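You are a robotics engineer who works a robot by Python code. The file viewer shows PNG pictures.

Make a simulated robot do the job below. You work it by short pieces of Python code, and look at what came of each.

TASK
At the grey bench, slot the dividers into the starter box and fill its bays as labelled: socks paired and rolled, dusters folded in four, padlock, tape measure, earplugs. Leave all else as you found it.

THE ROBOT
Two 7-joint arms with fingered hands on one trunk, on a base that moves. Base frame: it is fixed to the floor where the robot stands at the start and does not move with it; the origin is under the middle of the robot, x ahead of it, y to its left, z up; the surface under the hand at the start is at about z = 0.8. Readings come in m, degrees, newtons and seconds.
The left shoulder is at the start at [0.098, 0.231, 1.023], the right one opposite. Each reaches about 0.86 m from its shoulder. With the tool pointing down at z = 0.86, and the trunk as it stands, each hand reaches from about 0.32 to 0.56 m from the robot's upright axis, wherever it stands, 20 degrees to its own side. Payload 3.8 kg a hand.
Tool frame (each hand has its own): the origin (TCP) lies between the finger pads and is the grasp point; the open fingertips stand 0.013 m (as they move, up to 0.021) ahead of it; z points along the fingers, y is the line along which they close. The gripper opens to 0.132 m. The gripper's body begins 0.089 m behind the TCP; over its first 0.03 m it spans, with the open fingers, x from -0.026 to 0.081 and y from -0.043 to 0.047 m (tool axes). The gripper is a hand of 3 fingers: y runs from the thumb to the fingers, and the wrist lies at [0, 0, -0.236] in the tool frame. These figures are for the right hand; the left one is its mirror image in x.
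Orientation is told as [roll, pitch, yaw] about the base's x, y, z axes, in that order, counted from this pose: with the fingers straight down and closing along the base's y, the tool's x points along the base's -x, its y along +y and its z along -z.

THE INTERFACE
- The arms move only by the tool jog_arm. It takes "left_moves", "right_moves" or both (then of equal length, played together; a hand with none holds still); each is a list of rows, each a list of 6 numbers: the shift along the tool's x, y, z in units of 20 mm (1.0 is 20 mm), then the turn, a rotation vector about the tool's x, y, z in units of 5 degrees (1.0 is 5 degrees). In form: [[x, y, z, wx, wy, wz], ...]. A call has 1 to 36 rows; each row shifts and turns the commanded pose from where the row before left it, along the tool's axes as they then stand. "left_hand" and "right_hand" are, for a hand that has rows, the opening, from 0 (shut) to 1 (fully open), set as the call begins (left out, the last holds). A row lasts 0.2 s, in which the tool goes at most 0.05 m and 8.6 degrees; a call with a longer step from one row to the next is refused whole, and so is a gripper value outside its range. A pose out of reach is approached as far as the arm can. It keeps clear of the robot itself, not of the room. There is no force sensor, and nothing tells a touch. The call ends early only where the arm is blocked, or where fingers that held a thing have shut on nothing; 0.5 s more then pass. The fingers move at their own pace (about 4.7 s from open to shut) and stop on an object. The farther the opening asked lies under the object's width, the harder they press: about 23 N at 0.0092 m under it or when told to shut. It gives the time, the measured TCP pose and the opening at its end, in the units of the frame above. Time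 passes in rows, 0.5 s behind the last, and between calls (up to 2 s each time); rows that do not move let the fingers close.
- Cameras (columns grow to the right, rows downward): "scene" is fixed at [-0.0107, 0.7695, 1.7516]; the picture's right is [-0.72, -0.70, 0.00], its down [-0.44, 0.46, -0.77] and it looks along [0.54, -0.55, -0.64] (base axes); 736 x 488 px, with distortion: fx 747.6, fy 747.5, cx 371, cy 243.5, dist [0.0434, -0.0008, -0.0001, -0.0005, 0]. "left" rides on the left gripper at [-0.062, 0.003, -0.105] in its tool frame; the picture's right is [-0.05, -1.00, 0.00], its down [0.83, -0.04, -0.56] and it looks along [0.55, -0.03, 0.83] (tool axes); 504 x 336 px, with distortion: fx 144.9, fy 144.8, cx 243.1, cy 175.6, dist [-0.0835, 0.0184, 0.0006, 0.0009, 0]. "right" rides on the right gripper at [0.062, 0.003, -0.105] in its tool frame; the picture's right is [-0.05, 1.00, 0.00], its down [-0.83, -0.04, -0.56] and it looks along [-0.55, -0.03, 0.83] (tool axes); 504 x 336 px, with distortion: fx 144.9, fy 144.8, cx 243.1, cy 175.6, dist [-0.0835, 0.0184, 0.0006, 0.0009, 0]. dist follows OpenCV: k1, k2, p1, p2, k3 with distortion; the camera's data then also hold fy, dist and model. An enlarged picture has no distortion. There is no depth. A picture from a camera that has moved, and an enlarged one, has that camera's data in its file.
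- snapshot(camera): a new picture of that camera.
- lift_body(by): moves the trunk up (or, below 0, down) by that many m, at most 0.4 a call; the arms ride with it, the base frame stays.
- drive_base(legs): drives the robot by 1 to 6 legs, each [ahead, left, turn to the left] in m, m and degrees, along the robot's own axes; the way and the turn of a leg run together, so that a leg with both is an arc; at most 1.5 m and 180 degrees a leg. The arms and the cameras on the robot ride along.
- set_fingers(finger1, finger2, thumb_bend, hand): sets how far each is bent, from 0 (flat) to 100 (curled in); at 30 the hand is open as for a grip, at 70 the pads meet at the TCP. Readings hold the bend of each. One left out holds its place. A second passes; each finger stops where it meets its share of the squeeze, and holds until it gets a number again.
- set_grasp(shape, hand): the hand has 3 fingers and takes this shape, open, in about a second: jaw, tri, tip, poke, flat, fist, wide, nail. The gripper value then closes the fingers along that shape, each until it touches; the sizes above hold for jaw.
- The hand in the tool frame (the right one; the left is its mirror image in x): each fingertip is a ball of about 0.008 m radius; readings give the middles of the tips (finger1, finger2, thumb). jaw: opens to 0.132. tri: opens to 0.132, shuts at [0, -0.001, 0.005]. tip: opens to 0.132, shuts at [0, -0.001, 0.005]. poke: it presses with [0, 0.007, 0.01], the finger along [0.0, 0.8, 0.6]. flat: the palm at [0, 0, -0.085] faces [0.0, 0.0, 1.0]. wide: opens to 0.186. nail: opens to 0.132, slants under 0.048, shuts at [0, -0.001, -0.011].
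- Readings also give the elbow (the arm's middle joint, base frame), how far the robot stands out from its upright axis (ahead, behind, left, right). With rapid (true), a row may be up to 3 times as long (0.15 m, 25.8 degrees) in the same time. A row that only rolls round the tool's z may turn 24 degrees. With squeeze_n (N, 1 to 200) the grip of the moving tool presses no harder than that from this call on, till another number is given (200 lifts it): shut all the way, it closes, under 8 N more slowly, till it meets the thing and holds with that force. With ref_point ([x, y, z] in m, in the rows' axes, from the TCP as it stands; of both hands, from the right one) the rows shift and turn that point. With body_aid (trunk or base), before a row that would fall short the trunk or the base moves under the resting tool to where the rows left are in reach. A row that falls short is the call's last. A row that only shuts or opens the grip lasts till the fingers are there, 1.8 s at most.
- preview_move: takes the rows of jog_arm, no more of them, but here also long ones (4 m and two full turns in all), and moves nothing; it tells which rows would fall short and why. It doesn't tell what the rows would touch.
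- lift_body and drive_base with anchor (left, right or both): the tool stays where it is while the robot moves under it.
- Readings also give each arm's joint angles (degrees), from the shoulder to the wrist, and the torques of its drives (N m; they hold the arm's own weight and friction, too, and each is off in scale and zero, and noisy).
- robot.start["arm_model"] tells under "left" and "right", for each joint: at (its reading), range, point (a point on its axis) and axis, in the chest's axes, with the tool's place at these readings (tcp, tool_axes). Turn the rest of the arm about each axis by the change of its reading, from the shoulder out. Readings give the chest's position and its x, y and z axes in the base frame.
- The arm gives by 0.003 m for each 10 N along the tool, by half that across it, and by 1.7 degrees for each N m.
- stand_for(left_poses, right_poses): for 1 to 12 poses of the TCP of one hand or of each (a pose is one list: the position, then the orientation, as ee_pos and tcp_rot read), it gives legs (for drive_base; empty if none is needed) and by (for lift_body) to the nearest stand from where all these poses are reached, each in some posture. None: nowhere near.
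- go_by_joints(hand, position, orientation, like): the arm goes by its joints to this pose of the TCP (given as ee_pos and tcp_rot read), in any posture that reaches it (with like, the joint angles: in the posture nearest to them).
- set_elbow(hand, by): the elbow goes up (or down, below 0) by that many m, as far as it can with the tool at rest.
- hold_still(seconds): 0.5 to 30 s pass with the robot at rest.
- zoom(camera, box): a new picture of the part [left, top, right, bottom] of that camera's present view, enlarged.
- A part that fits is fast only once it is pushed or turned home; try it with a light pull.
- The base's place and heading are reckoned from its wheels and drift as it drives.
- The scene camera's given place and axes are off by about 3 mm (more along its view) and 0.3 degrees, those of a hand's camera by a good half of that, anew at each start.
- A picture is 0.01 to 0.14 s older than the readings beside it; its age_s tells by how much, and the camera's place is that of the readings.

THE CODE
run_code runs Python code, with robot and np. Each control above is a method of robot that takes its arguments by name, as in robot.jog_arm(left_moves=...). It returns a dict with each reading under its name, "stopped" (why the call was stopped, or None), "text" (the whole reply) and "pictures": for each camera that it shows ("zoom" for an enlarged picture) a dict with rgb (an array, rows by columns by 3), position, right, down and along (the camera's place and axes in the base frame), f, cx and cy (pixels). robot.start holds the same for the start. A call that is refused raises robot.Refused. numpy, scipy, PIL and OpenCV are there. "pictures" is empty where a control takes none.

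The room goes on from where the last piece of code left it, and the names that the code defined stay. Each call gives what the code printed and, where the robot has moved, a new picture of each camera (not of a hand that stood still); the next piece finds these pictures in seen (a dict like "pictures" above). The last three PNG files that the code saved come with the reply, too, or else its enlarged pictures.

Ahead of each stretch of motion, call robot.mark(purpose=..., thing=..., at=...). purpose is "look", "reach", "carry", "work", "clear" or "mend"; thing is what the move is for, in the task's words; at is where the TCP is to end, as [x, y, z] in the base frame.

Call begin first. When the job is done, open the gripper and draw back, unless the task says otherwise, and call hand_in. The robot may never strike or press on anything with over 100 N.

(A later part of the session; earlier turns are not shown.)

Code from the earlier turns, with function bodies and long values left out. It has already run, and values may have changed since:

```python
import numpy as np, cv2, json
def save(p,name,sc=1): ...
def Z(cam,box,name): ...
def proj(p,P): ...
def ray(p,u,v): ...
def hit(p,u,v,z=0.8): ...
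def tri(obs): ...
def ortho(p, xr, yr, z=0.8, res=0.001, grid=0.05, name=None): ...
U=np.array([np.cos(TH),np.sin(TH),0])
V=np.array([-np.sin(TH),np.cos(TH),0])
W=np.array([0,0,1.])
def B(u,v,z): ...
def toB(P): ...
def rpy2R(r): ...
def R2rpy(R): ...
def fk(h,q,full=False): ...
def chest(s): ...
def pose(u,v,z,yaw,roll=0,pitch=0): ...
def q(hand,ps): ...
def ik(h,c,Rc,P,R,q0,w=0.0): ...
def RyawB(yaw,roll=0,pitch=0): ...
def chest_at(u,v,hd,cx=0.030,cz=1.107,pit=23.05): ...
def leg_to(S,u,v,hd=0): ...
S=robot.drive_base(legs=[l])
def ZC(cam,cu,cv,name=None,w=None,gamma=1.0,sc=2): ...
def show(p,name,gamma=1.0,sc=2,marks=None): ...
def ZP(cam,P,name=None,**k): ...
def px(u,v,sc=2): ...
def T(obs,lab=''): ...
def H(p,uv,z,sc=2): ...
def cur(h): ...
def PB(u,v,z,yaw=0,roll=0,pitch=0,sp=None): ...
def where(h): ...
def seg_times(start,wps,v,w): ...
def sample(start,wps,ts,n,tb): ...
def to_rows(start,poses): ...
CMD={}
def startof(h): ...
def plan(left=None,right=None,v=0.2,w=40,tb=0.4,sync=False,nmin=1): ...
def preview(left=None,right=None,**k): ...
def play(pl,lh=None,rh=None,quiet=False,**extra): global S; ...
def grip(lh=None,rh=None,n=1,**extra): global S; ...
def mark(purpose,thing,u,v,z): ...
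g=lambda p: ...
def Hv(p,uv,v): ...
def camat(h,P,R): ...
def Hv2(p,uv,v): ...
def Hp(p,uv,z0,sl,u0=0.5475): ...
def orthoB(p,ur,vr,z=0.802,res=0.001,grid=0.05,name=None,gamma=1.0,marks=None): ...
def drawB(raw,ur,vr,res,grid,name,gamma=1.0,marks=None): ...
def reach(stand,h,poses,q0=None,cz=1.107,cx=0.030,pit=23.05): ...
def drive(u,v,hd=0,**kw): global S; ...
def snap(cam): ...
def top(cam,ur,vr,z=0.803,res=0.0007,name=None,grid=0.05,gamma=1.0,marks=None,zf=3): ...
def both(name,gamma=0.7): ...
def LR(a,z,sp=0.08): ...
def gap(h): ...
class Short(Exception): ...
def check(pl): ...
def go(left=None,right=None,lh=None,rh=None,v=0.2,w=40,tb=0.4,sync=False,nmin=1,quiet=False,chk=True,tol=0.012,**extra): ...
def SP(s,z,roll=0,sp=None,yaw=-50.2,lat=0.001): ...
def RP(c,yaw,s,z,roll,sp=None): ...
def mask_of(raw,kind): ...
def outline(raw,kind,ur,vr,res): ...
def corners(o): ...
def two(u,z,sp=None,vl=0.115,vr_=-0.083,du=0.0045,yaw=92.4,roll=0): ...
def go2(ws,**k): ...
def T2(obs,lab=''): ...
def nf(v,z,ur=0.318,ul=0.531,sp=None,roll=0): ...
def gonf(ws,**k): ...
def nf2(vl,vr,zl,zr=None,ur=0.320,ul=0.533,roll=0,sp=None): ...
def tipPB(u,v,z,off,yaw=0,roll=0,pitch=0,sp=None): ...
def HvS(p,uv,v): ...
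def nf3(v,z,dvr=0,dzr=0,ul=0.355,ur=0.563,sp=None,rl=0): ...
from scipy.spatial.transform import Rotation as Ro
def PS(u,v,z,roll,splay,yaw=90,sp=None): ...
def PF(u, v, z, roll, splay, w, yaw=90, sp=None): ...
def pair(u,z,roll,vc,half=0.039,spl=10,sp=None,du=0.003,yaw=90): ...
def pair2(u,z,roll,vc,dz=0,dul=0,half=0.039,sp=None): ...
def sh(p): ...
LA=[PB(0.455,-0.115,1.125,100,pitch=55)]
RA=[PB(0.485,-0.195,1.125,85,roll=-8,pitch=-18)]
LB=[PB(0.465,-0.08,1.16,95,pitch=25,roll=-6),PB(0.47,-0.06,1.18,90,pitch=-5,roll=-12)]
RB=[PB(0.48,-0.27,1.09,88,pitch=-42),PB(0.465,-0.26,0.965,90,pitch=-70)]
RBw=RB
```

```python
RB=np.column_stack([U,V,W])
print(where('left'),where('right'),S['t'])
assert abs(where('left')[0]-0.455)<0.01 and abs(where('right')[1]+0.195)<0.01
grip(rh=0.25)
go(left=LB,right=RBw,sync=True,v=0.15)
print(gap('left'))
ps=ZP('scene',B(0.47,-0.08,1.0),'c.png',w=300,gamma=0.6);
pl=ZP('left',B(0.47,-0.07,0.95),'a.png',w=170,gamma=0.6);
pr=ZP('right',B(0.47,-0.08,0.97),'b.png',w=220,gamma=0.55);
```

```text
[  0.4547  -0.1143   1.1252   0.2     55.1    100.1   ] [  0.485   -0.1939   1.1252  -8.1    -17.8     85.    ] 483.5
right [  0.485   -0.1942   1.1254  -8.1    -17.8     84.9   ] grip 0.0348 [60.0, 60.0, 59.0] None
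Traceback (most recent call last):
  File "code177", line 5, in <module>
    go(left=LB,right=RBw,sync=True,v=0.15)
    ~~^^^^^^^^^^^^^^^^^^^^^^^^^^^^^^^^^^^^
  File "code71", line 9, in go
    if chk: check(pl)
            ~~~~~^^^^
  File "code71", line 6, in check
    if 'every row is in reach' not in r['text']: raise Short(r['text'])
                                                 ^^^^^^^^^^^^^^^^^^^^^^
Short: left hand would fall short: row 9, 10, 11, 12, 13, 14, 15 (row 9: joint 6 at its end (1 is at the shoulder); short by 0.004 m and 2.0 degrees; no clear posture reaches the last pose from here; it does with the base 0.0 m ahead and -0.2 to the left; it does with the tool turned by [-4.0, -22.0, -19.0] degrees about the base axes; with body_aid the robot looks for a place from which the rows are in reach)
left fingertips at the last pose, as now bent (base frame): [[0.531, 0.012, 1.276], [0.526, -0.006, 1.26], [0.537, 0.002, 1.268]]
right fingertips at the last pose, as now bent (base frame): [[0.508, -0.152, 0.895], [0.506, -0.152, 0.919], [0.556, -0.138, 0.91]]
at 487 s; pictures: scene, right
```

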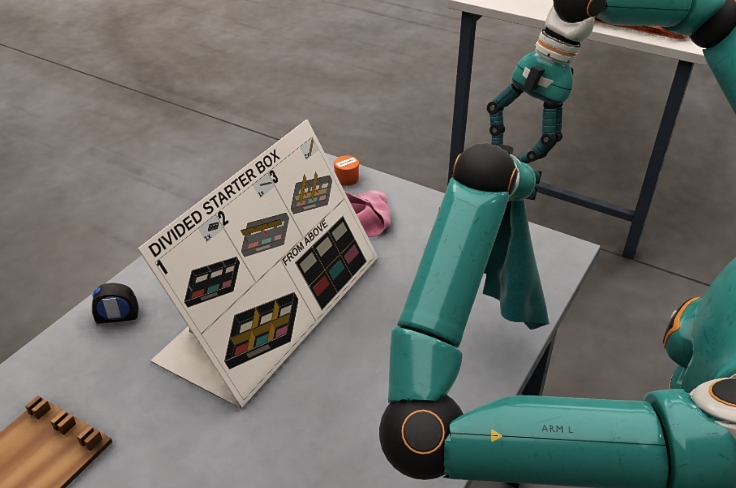

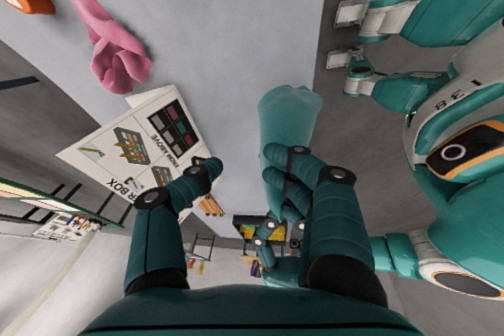

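```python
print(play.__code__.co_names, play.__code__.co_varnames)
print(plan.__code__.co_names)
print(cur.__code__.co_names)
for k,v_ in list(globals().items()):
    if isinstance(v_,dict) and set(v_.keys())<= {'left','right'} and len(v_): print(k,{kk:(toB(vv[0]) if isinstance(vv,tuple) else type(vv)) for kk,vv in v_.items()})
```

```text
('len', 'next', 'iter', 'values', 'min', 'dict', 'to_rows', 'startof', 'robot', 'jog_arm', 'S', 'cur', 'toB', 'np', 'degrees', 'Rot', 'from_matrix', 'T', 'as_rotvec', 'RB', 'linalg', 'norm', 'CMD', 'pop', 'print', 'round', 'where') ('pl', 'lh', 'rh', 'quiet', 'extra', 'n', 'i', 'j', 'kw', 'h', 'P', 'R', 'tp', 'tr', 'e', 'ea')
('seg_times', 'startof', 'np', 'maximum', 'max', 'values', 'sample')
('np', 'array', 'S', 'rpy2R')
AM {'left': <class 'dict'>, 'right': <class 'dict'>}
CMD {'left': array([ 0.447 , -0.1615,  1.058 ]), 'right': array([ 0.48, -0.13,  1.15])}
at 487 s; pictures: none, as the robot has not moved
```

```python
CMD['left']=(LA[-1][0],LA[-1][1]); CMD['right']=(RA[-1][0],RA[-1][1])
go(left=LB,right=RBw,sync=True,v=0.15)
print(gap('left'))
ps=ZP('scene',B(0.47,-0.08,1.0),'c.png',w=300,gamma=0.6);
pl=ZP('left',B(0.47,-0.07,0.95),'a.png',w=170,gamma=0.6);
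pr=ZP('right',B(0.47,-0.08,0.97),'b.png',w=220,gamma=0.55);
```

```text
left [  0.4703  -0.0592   1.181  -12.      -5.1     90.3   ] err mm [0.3 0.8 1. ] deg [0.1 0.  0.3] grip 0.0 t 491.7
right [  0.4652  -0.2589   0.9653  -0.7    -70.      90.7   ] err mm [0.2 1.1 0.3] deg [ 0.  -0.2  0. ] grip 0.0343 t 491.7
[0.0058 0.0078]
at 493 s; pictures: scene, right, left, c.png, a.png, b.png
```

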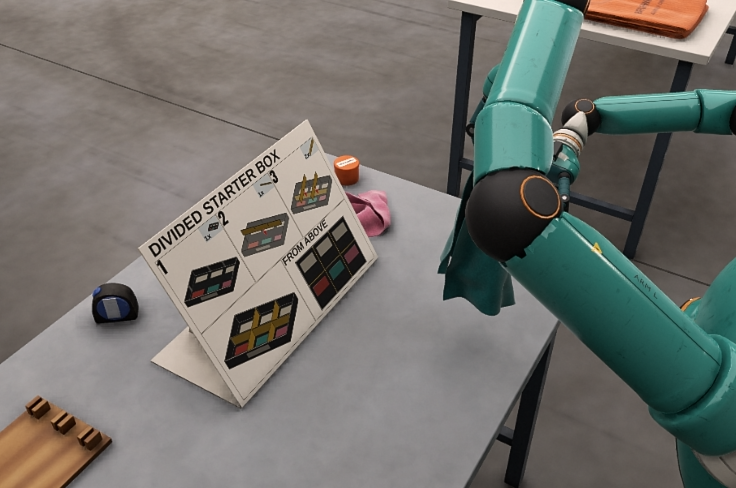

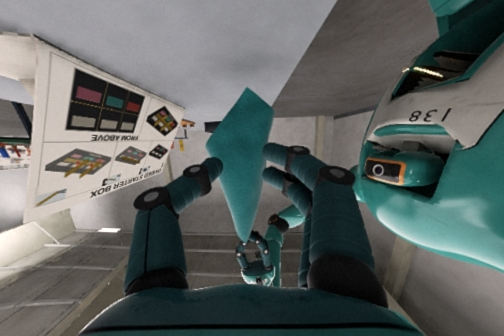

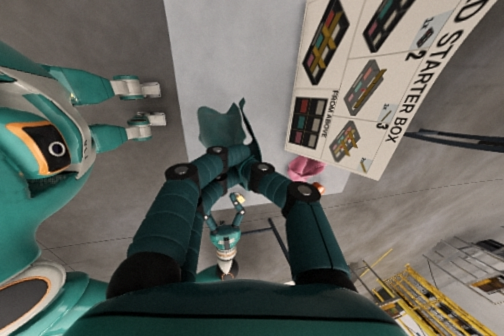

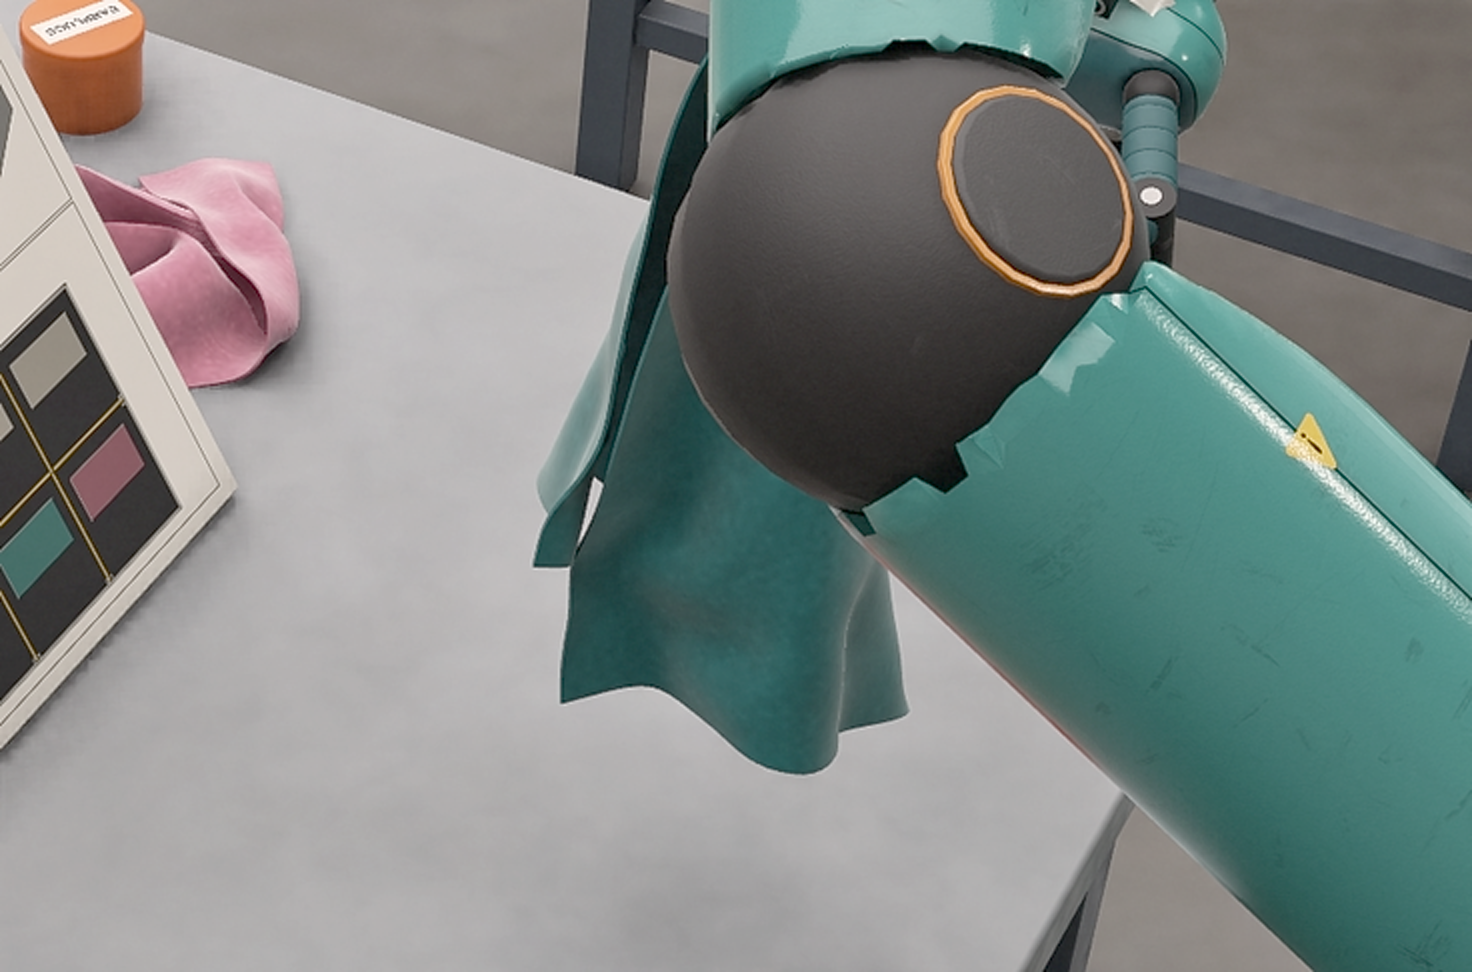

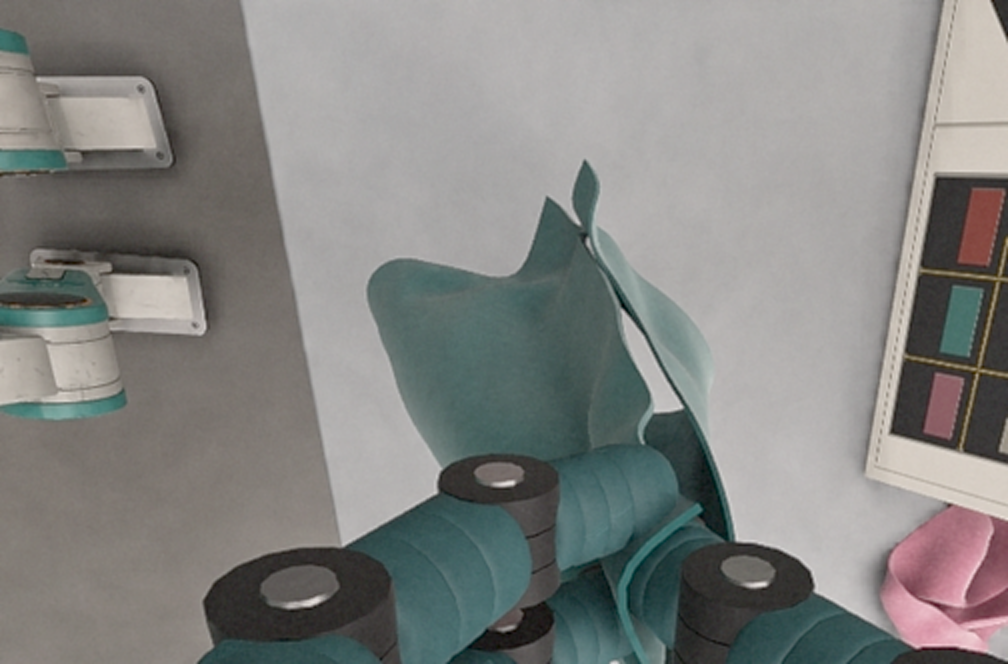

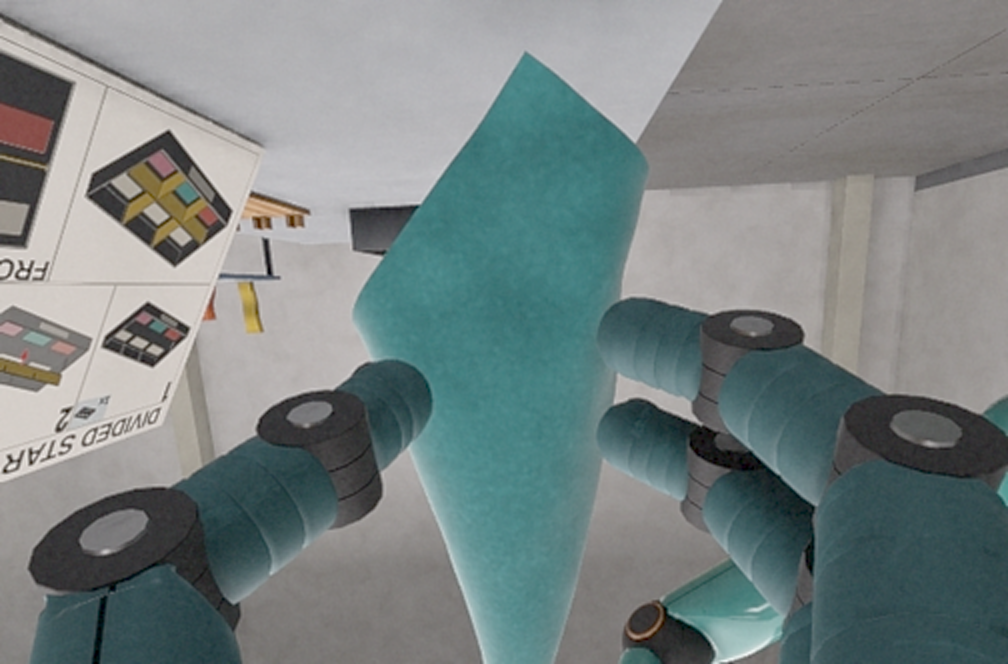

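```python
T2([(sh(ps),533,567),(pl,585,160)],'X1')
T2([(sh(ps),561,703),(pl,547,197)],'X2')
T2([(sh(ps),539,490),(pl,712,375),(pr,355,315)],'X1 flute')
T2([(sh(ps),908,712),(pr,526,53)],'bottom')
print(S['left_joint angles'])
ps3=ZP('scene',B(0.50,-0.0,0.97),'c.png',w=125,gamma=0.55);
pl3=ZP('left',B(0.50,-0.0,0.97),'a.png',w=84,gamma=0.55);
```

```text
X1 [0.4963 0.0026 1.0076] [array([14. ,  4.1]), array([13.5, -3.9])]
X2 [ 0.4898 -0.009   0.9454] [array([11.7,  2.8]), array([ 9.2, -3. ])]
X1 flute [ 0.5468 -0.0792  0.9547] [array([-5.6,  4.9]), array([-5.7,  3. ]), array([-2.3,  3.9])]
bottom [ 0.4431 -0.1477  0.8621] [array([-19.8,  -9.9]), array([22. , -7.3])]
[143.2, 42.3, -71.5, 82.2, 108.5, -109.2, -106.1]
at 494 s; pictures: c.png, a.png
```

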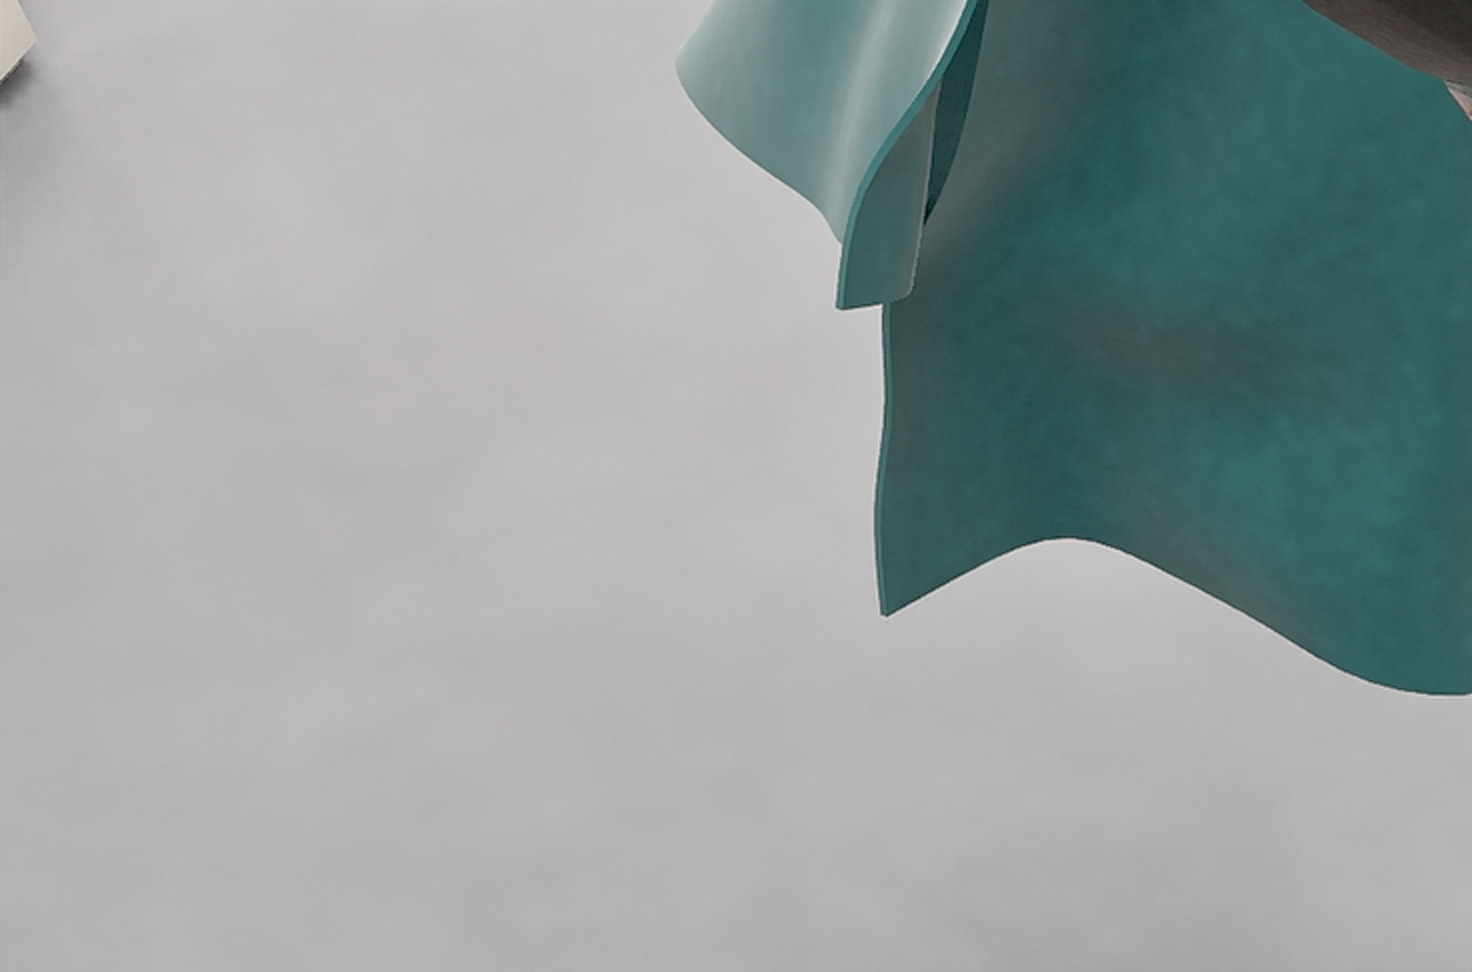

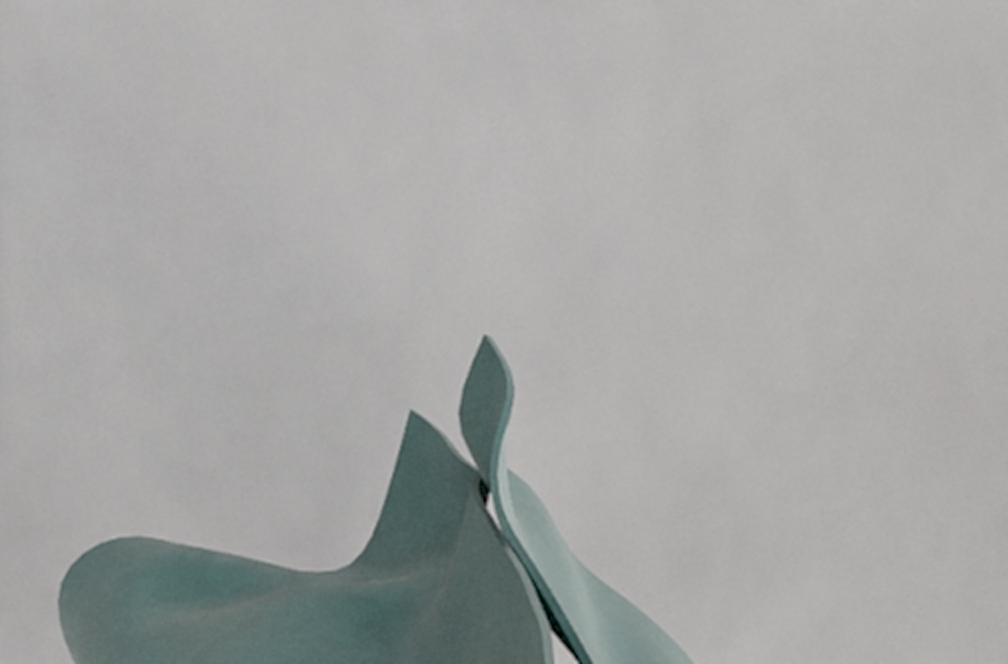

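```python
def PT(u,v,z,yaw,lu=0,lv=0,sp=None):
    # tool about vertical, wrist leaning lu deg toward the robot and lv deg toward +v, turned by yaw
    p,Rm,_=PB(u,v,z,0,pitch=-lu,roll=-lv)
    return (p,Rm@Ro.from_euler('z',-yaw,degrees=True).as_matrix(),sp)
print(np.round(PT(0,0,0,70)[1]-PB(0,0,0,70)[1],3).max())
Lw=[PT(0.51,-0.055,1.175,160,lu=12),PT(0.55,-0.05,1.17,230,lu=12)]
Rw=[PB(0.462,-0.21,0.99,75,pitch=-72),PB(0.455,-0.155,1.01,60,pitch=-75)]
preview(left=Lw+[PT(0.555,-0.06,1.12,295,lu=10),PT(0.565,-0.06,1.075,360,lu=8),PT(0.565,0.10,0.875,360,lu=8),PT(0.565,-0.03,0.824,360,lu=8,lv=-30)],right=Rw+[PB(0.40,-0.08,1.04,30,pitch=-40),PB(0.345,-0.06,1.075,0),PB(0.345,0.10,0.875,0),PB(0.345,-0.03,0.824,0,roll=30)],sync=True)
```

```text
0.0
24 right hand would fall short: row 11, 12, 13, 14, 15, 16, 17 (row 11: joint 4 at its end (1 is at the shoulder); short by 0.004 m and 2.0 degrees; another posture of the arm reaches the last pose; with body_aid the robot looks for a place from which the rows are in reach)
left fingertips at the last pose, as now bent (base frame): [[0.568, 0.103, 0.823], [0.544, 0.1, 0.819], [0.558, 0.095, 0.819]]
right fingertips at the last pose, as now bent (base frame): [[0.326, 0.067, 0.831], [0.349, 0.073, 0.831], [0.348, 0.027, 0.807]]
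at 494 s; pictures: scene
```

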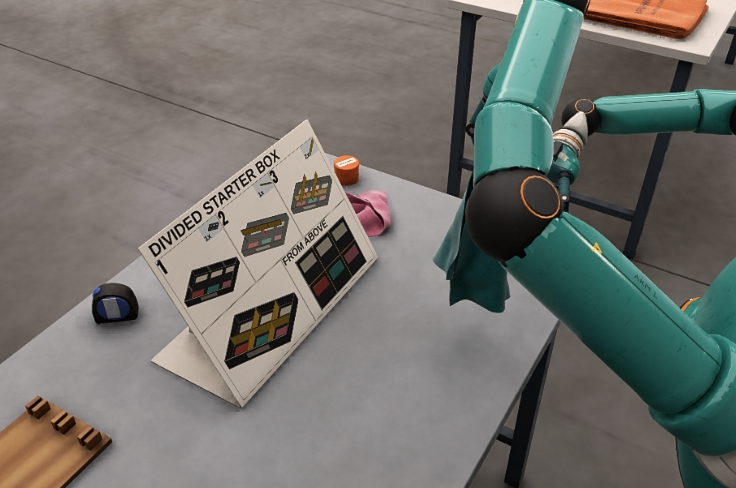

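```python
Lw=[PT(0.51,-0.055,1.175,168,lu=12),PT(0.55,-0.05,1.17,245,lu=12)]
Rw=[PB(0.475,-0.22,0.99,82,pitch=-72),PB(0.485,-0.17,1.01,75,pitch=-75)]
preview(left=Lw,right=Rw,sync=True)
preview(left=Lw+[PT(0.55,-0.05,1.17,246,lu=12),PT(0.555,-0.03,1.13,295,lu=10),PT(0.565,-0.06,1.075,360,lu=8),PT(0.565,0.10,0.875,360,lu=8),PT(0.565,-0.03,0.824,360,lu=8,lv=-30)],right=Rw+[PB(0.50,-0.10,1.01,75,pitch=-75),PB(0.43,-0.14,1.06,55,pitch=-25),PB(0.345,-0.06,1.075,0),PB(0.345,0.10,0.875,0),PB(0.345,-0.03,0.824,0,roll=30)],sync=True)
```

```text
22 every row is in reach
left fingertips at the last pose, as now bent (base frame): [[0.548, 0.061, 1.165], [0.556, 0.084, 1.166], [0.545, 0.073, 1.166]]
right fingertips at the last pose, as now bent (base frame): [[0.487, -0.056, 0.997], [0.486, -0.05, 1.02], [0.537, -0.056, 1.009]]
25 every row is in reach
left fingertips at the last pose, as now bent (base frame): [[0.568, 0.103, 0.823], [0.544, 0.101, 0.819], [0.558, 0.095, 0.82]]
right fingertips at the last pose, as now bent (base frame): [[0.326, 0.067, 0.831], [0.349, 0.073, 0.832], [0.348, 0.027, 0.807]]
at 494 s; pictures: scene
```

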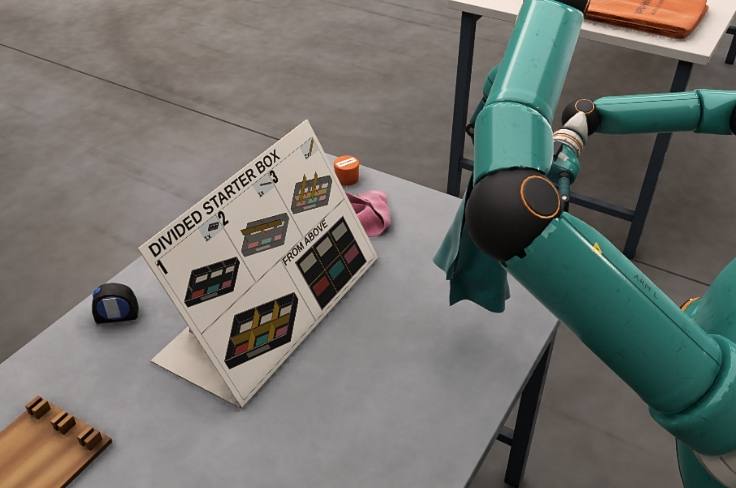

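```python
mark('reach','teal duster',0.50,-0.10,1.01)
go(left=Lw,right=Rw,sync=True,v=0.15,rh=0.16)
ps=ZP('scene',B(0.52,-0.09,1.0),'c.png',w=220,gamma=0.6);
pl=ZP('left',B(0.52,-0.09,0.97),'a.png',w=130,gamma=0.6);
pr=ZP('right',B(0.51,-0.09,1.0),'b.png',w=170,gamma=0.55);
```

```text
left [   0.5502   -0.0497    1.1702   10.9       5.1    -114.4   ] err mm [0.2 0.3 0.2] deg [ 0.1 -0.   0.1] grip 0.0 t 499.0
right [  0.4846  -0.17     1.0098  -0.     -75.      74.9   ] err mm [-0.4  0.  -0.2] deg [-0.   0.  -0.1] grip 0.0205 t 499.0
at 500 s; pictures: scene, right, left, c.png, a.png, b.png
```

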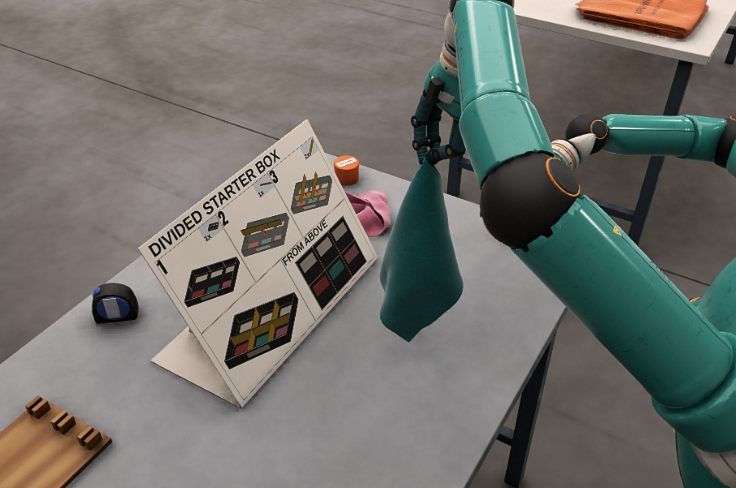

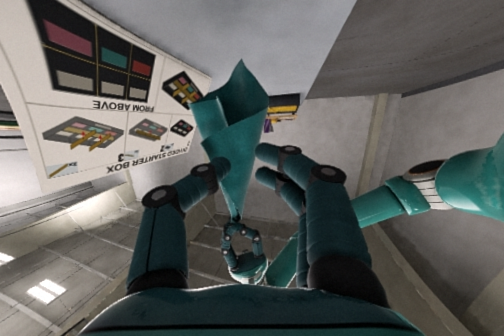

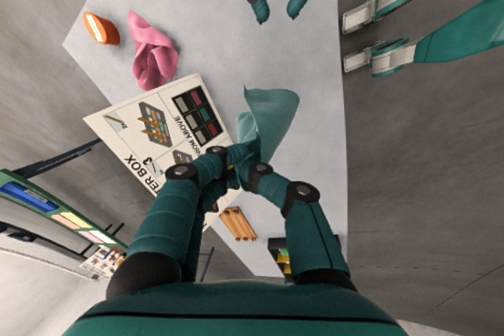

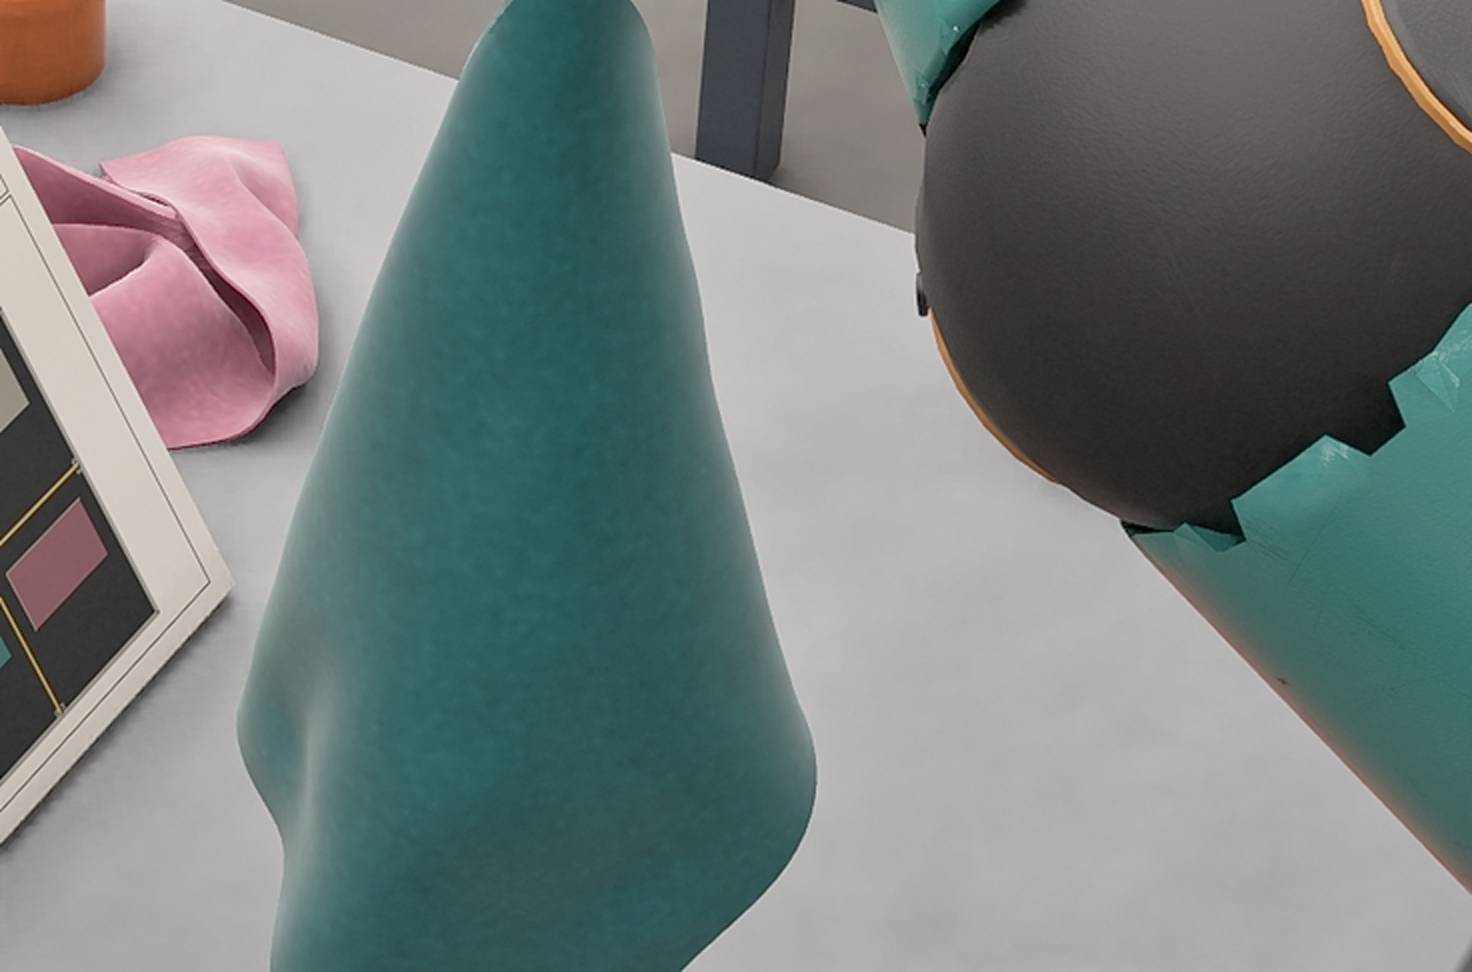

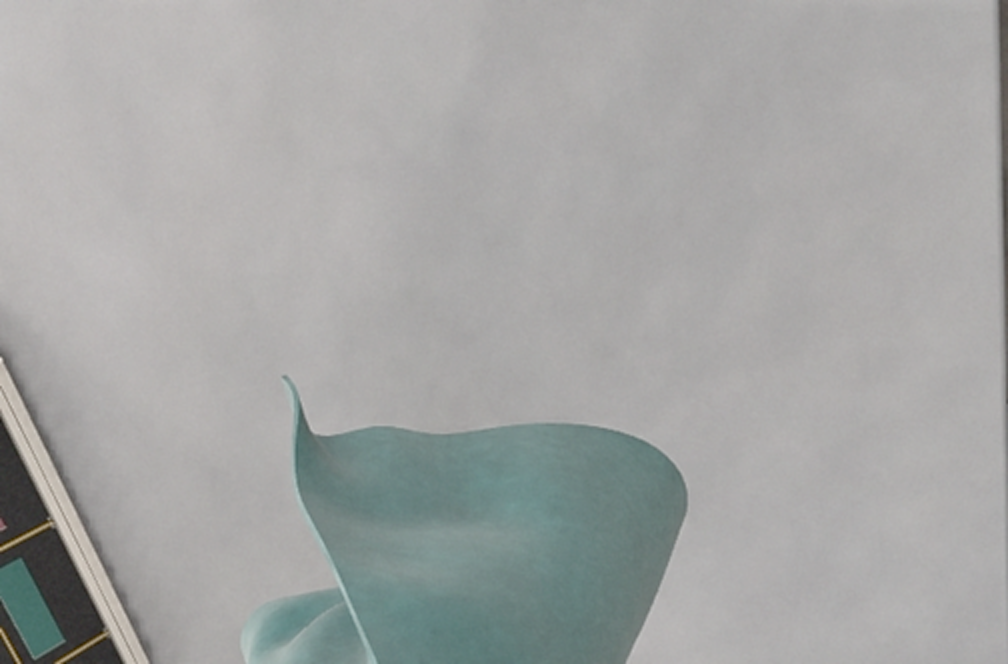

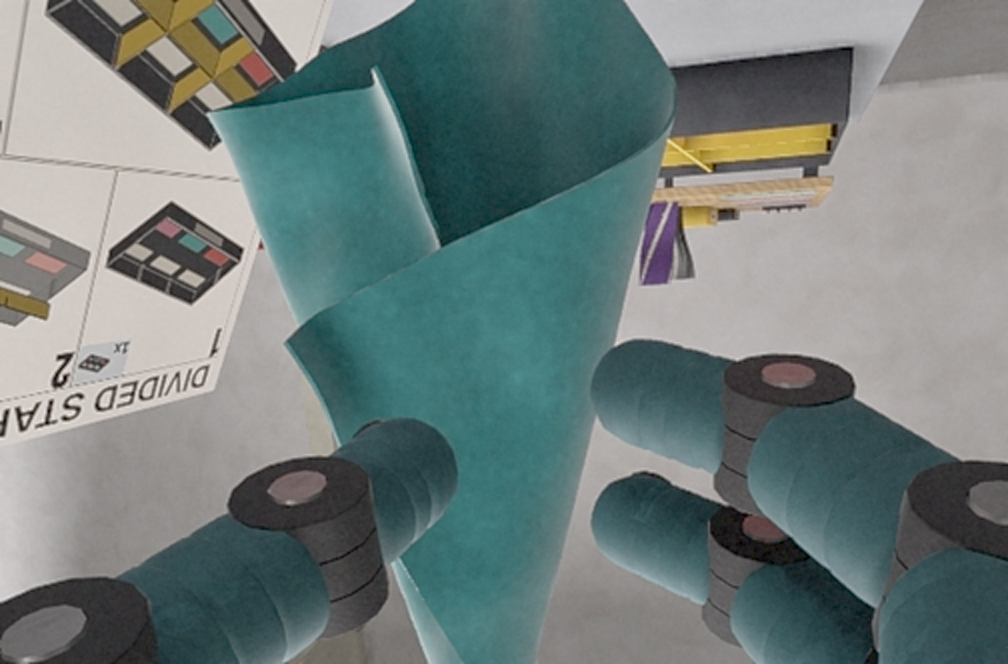

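```python
T2([(pl,286,377),(pr,287,343)],'X1')
T2([(pl,318,436),(pr,312,317)],'bend')
T2([(pl,445,433),(pr,440,247)],'bottom edge')
T2([(pl,296,470),(pr,325,405)],'e1 a')
T2([(pl,340,585),(pr,400,565)],'e1 b')
pl3=ZP('left',B(0.56,-0.10,1.0),'a.png',w=84,gamma=0.55);
pr3=ZP('right',B(0.56,-0.10,1.0),'b.png',w=84,gamma=0.55);
```

```text
X1 [ 0.5632 -0.1057  0.9959] [array([3.5, 0.8]), array([-3.4,  0.9])]
bend [ 0.5624 -0.092   0.9906] [array([1.5, 0.3]), array([-1.4,  0.3])]
bottom edge [ 0.5326 -0.0794  0.9753] [array([5.3, 0. ]), array([-5.1,  0.6])]
e1 a [ 0.5645 -0.0886  1.0143] [array([2.4, 0.5]), array([-2. ,  0.6])]
e1 b [ 0.5533 -0.0718  1.0665] [array([-2.4, -0.3]), array([ 1.5, -0.3])]
at 500 s; pictures: a.png, b.png
```

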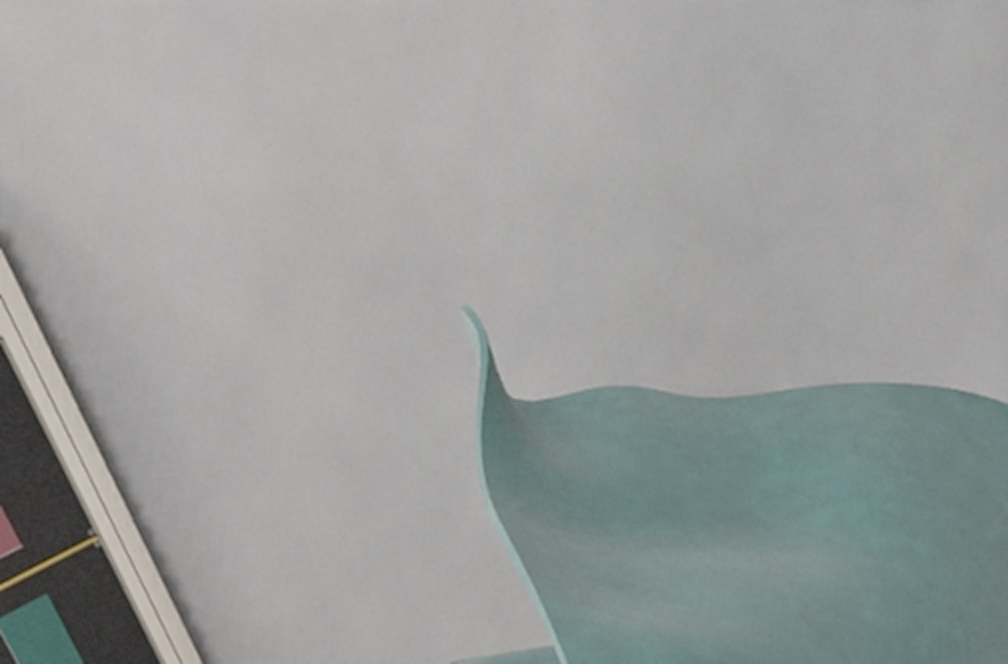

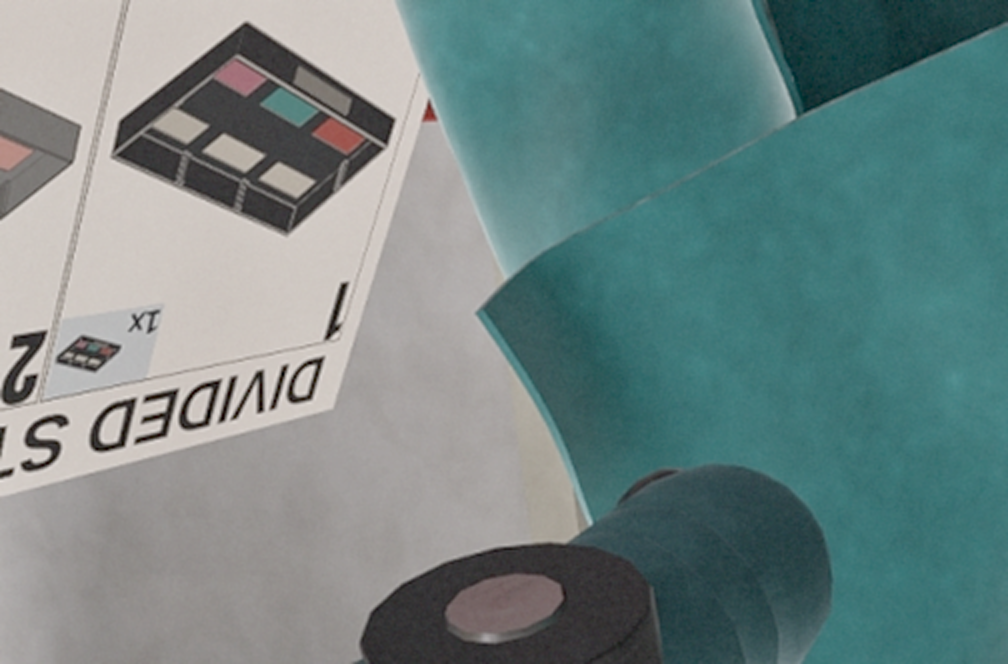

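```python
go(left=[PT(0.55,-0.05,1.17,210,lu=12)],right=[PB(0.531,-0.138,1.018,88,pitch=-70)],sync=True,v=0.1,w=30)
pl=ZP('left',B(0.53,-0.10,1.0),'a.png',w=84,gamma=0.55);
pr=ZP('right',B(0.53,-0.10,1.0),'b.png',w=130,gamma=0.55);
```

```text
left [   0.5506   -0.0493    1.1699    6.       10.5    -149.3   ] err mm [ 0.6  0.7 -0.1] deg [ 0.1 -0.1  0.2] grip 0.0 t 502.1
right [  0.531   -0.1371   1.0172   0.3    -70.      87.7   ] err mm [-0.   0.9 -0.8] deg [ 0.   0.1 -0. ] grip 0.0205 t 502.1
at 503 s; pictures: scene, right, left, a.png, b.png
```

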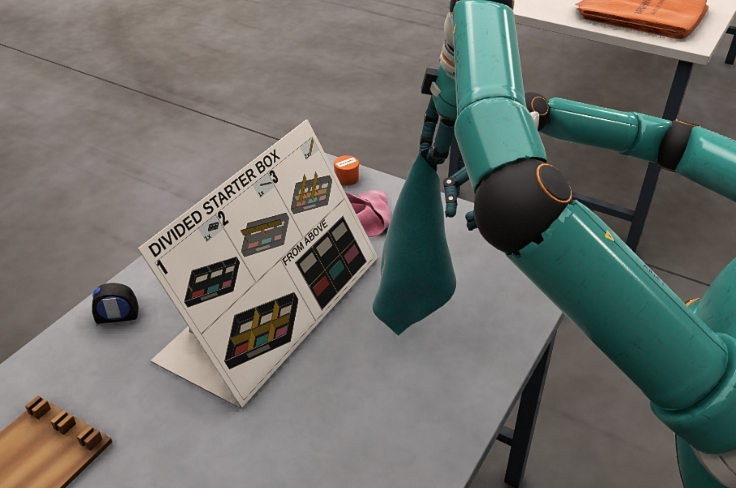

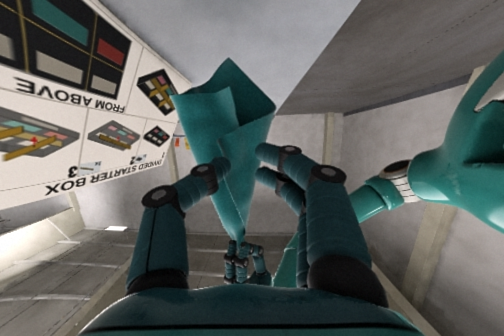

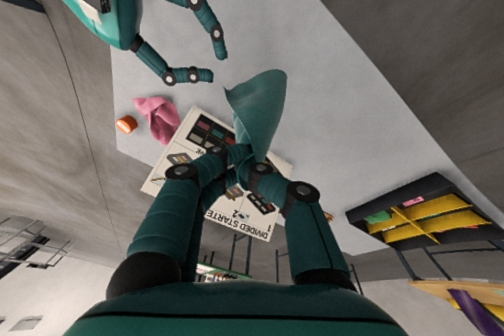

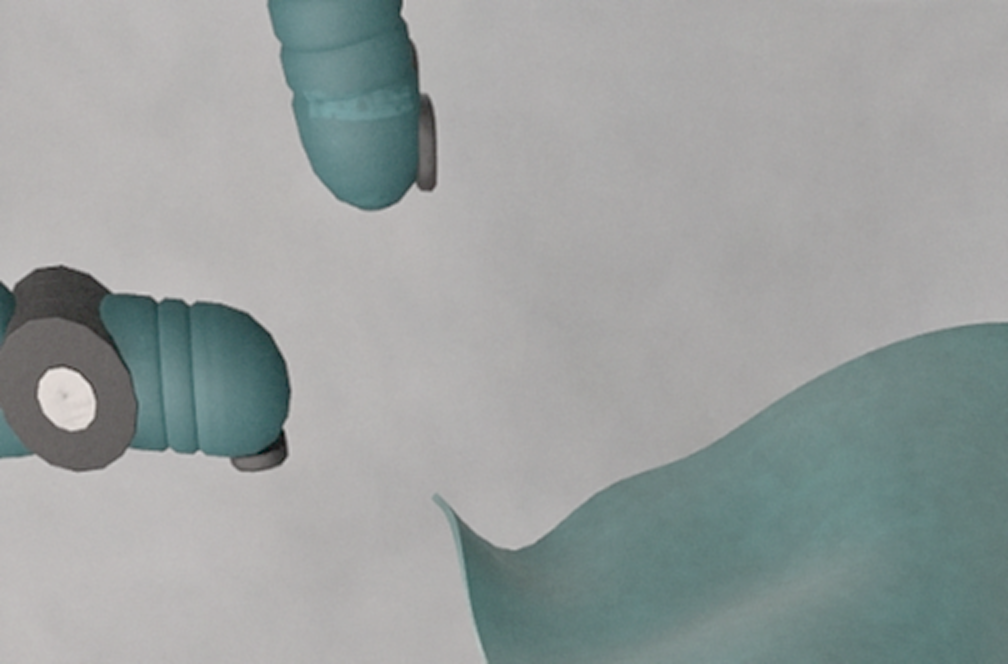

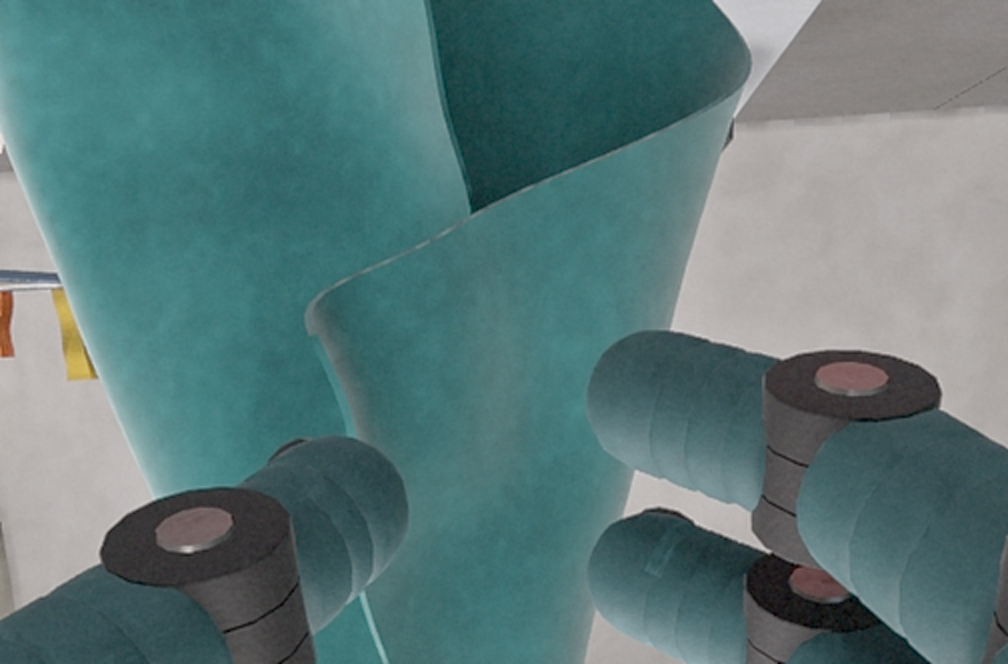

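```python
X=T2([(pl,436,496),(pr,312,332)],'X1')
T2([(pl,515,549),(pr,322,295)],'bend')
T2([(pl,690,455),(pr,470,213)],'bottom')
T2([(pl,480,640),(pr,350,430)],'e1')
print(S['right_fingertips'])
p_,R_=cur('right')
for t,uv in zip(S['right_fingertips'],[(360,150),(360,150),(235,378)]):
    P=toB(np.array(p_)+R_@np.array(t)); print(P,H(pl,uv,P[2]))
```

```text
X1 [ 0.5553 -0.1022  0.9958] [array([-3.7,  4.5]), array([ 5.8, -2.1])]
bend [ 0.5562 -0.0884  0.9905] [array([-3.9,  4.8]), array([ 5.9, -2. ])]
bottom [ 0.5333 -0.0715  0.9784] [array([-5.5,  8.5]), array([ 8.6, -2.1])]
e1 [ 0.5588 -0.0853  1.0128] [array([ 6.3, -7.4]), array([-8.1,  3.3])]
[[0.0122, 0.0185, 0.0052], [-0.0121, 0.0168, 0.0046], [-0.0005, -0.0184, 0.0039]]
[ 0.5125 -0.1357  1.004 ] [ 0.5221 -0.1282  1.004 ]
[ 0.5145 -0.128   1.027 ] [ 0.5182 -0.1242  1.027 ]
[ 0.5495 -0.1339  1.0163] [ 0.5511 -0.1304  1.0163]
at 503 s; pictures: none, as the robot has not moved
```

```python
go(right=[PB(0.554,-0.122,1.012,96,pitch=-70),PB(0.552,-0.090,1.001,98,pitch=-70,sp=0.05)],v=0.08,tb=0.2)
pl=ZP('left',B(0.552,-0.09,1.0),'a.png',w=84,gamma=0.55);
pr=ZP('right',B(0.552,-0.087,1.0),'b.png',w=130,gamma=0.55);
```

```text
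right [  0.5521  -0.0893   1.001   -0.     -69.9     97.9   ] err mm [0.1 0.7 0. ] deg [-0.1 -0.  -0.1] grip 0.0205 t 506.7
at 507 s; pictures: scene, right, a.png, b.png
```

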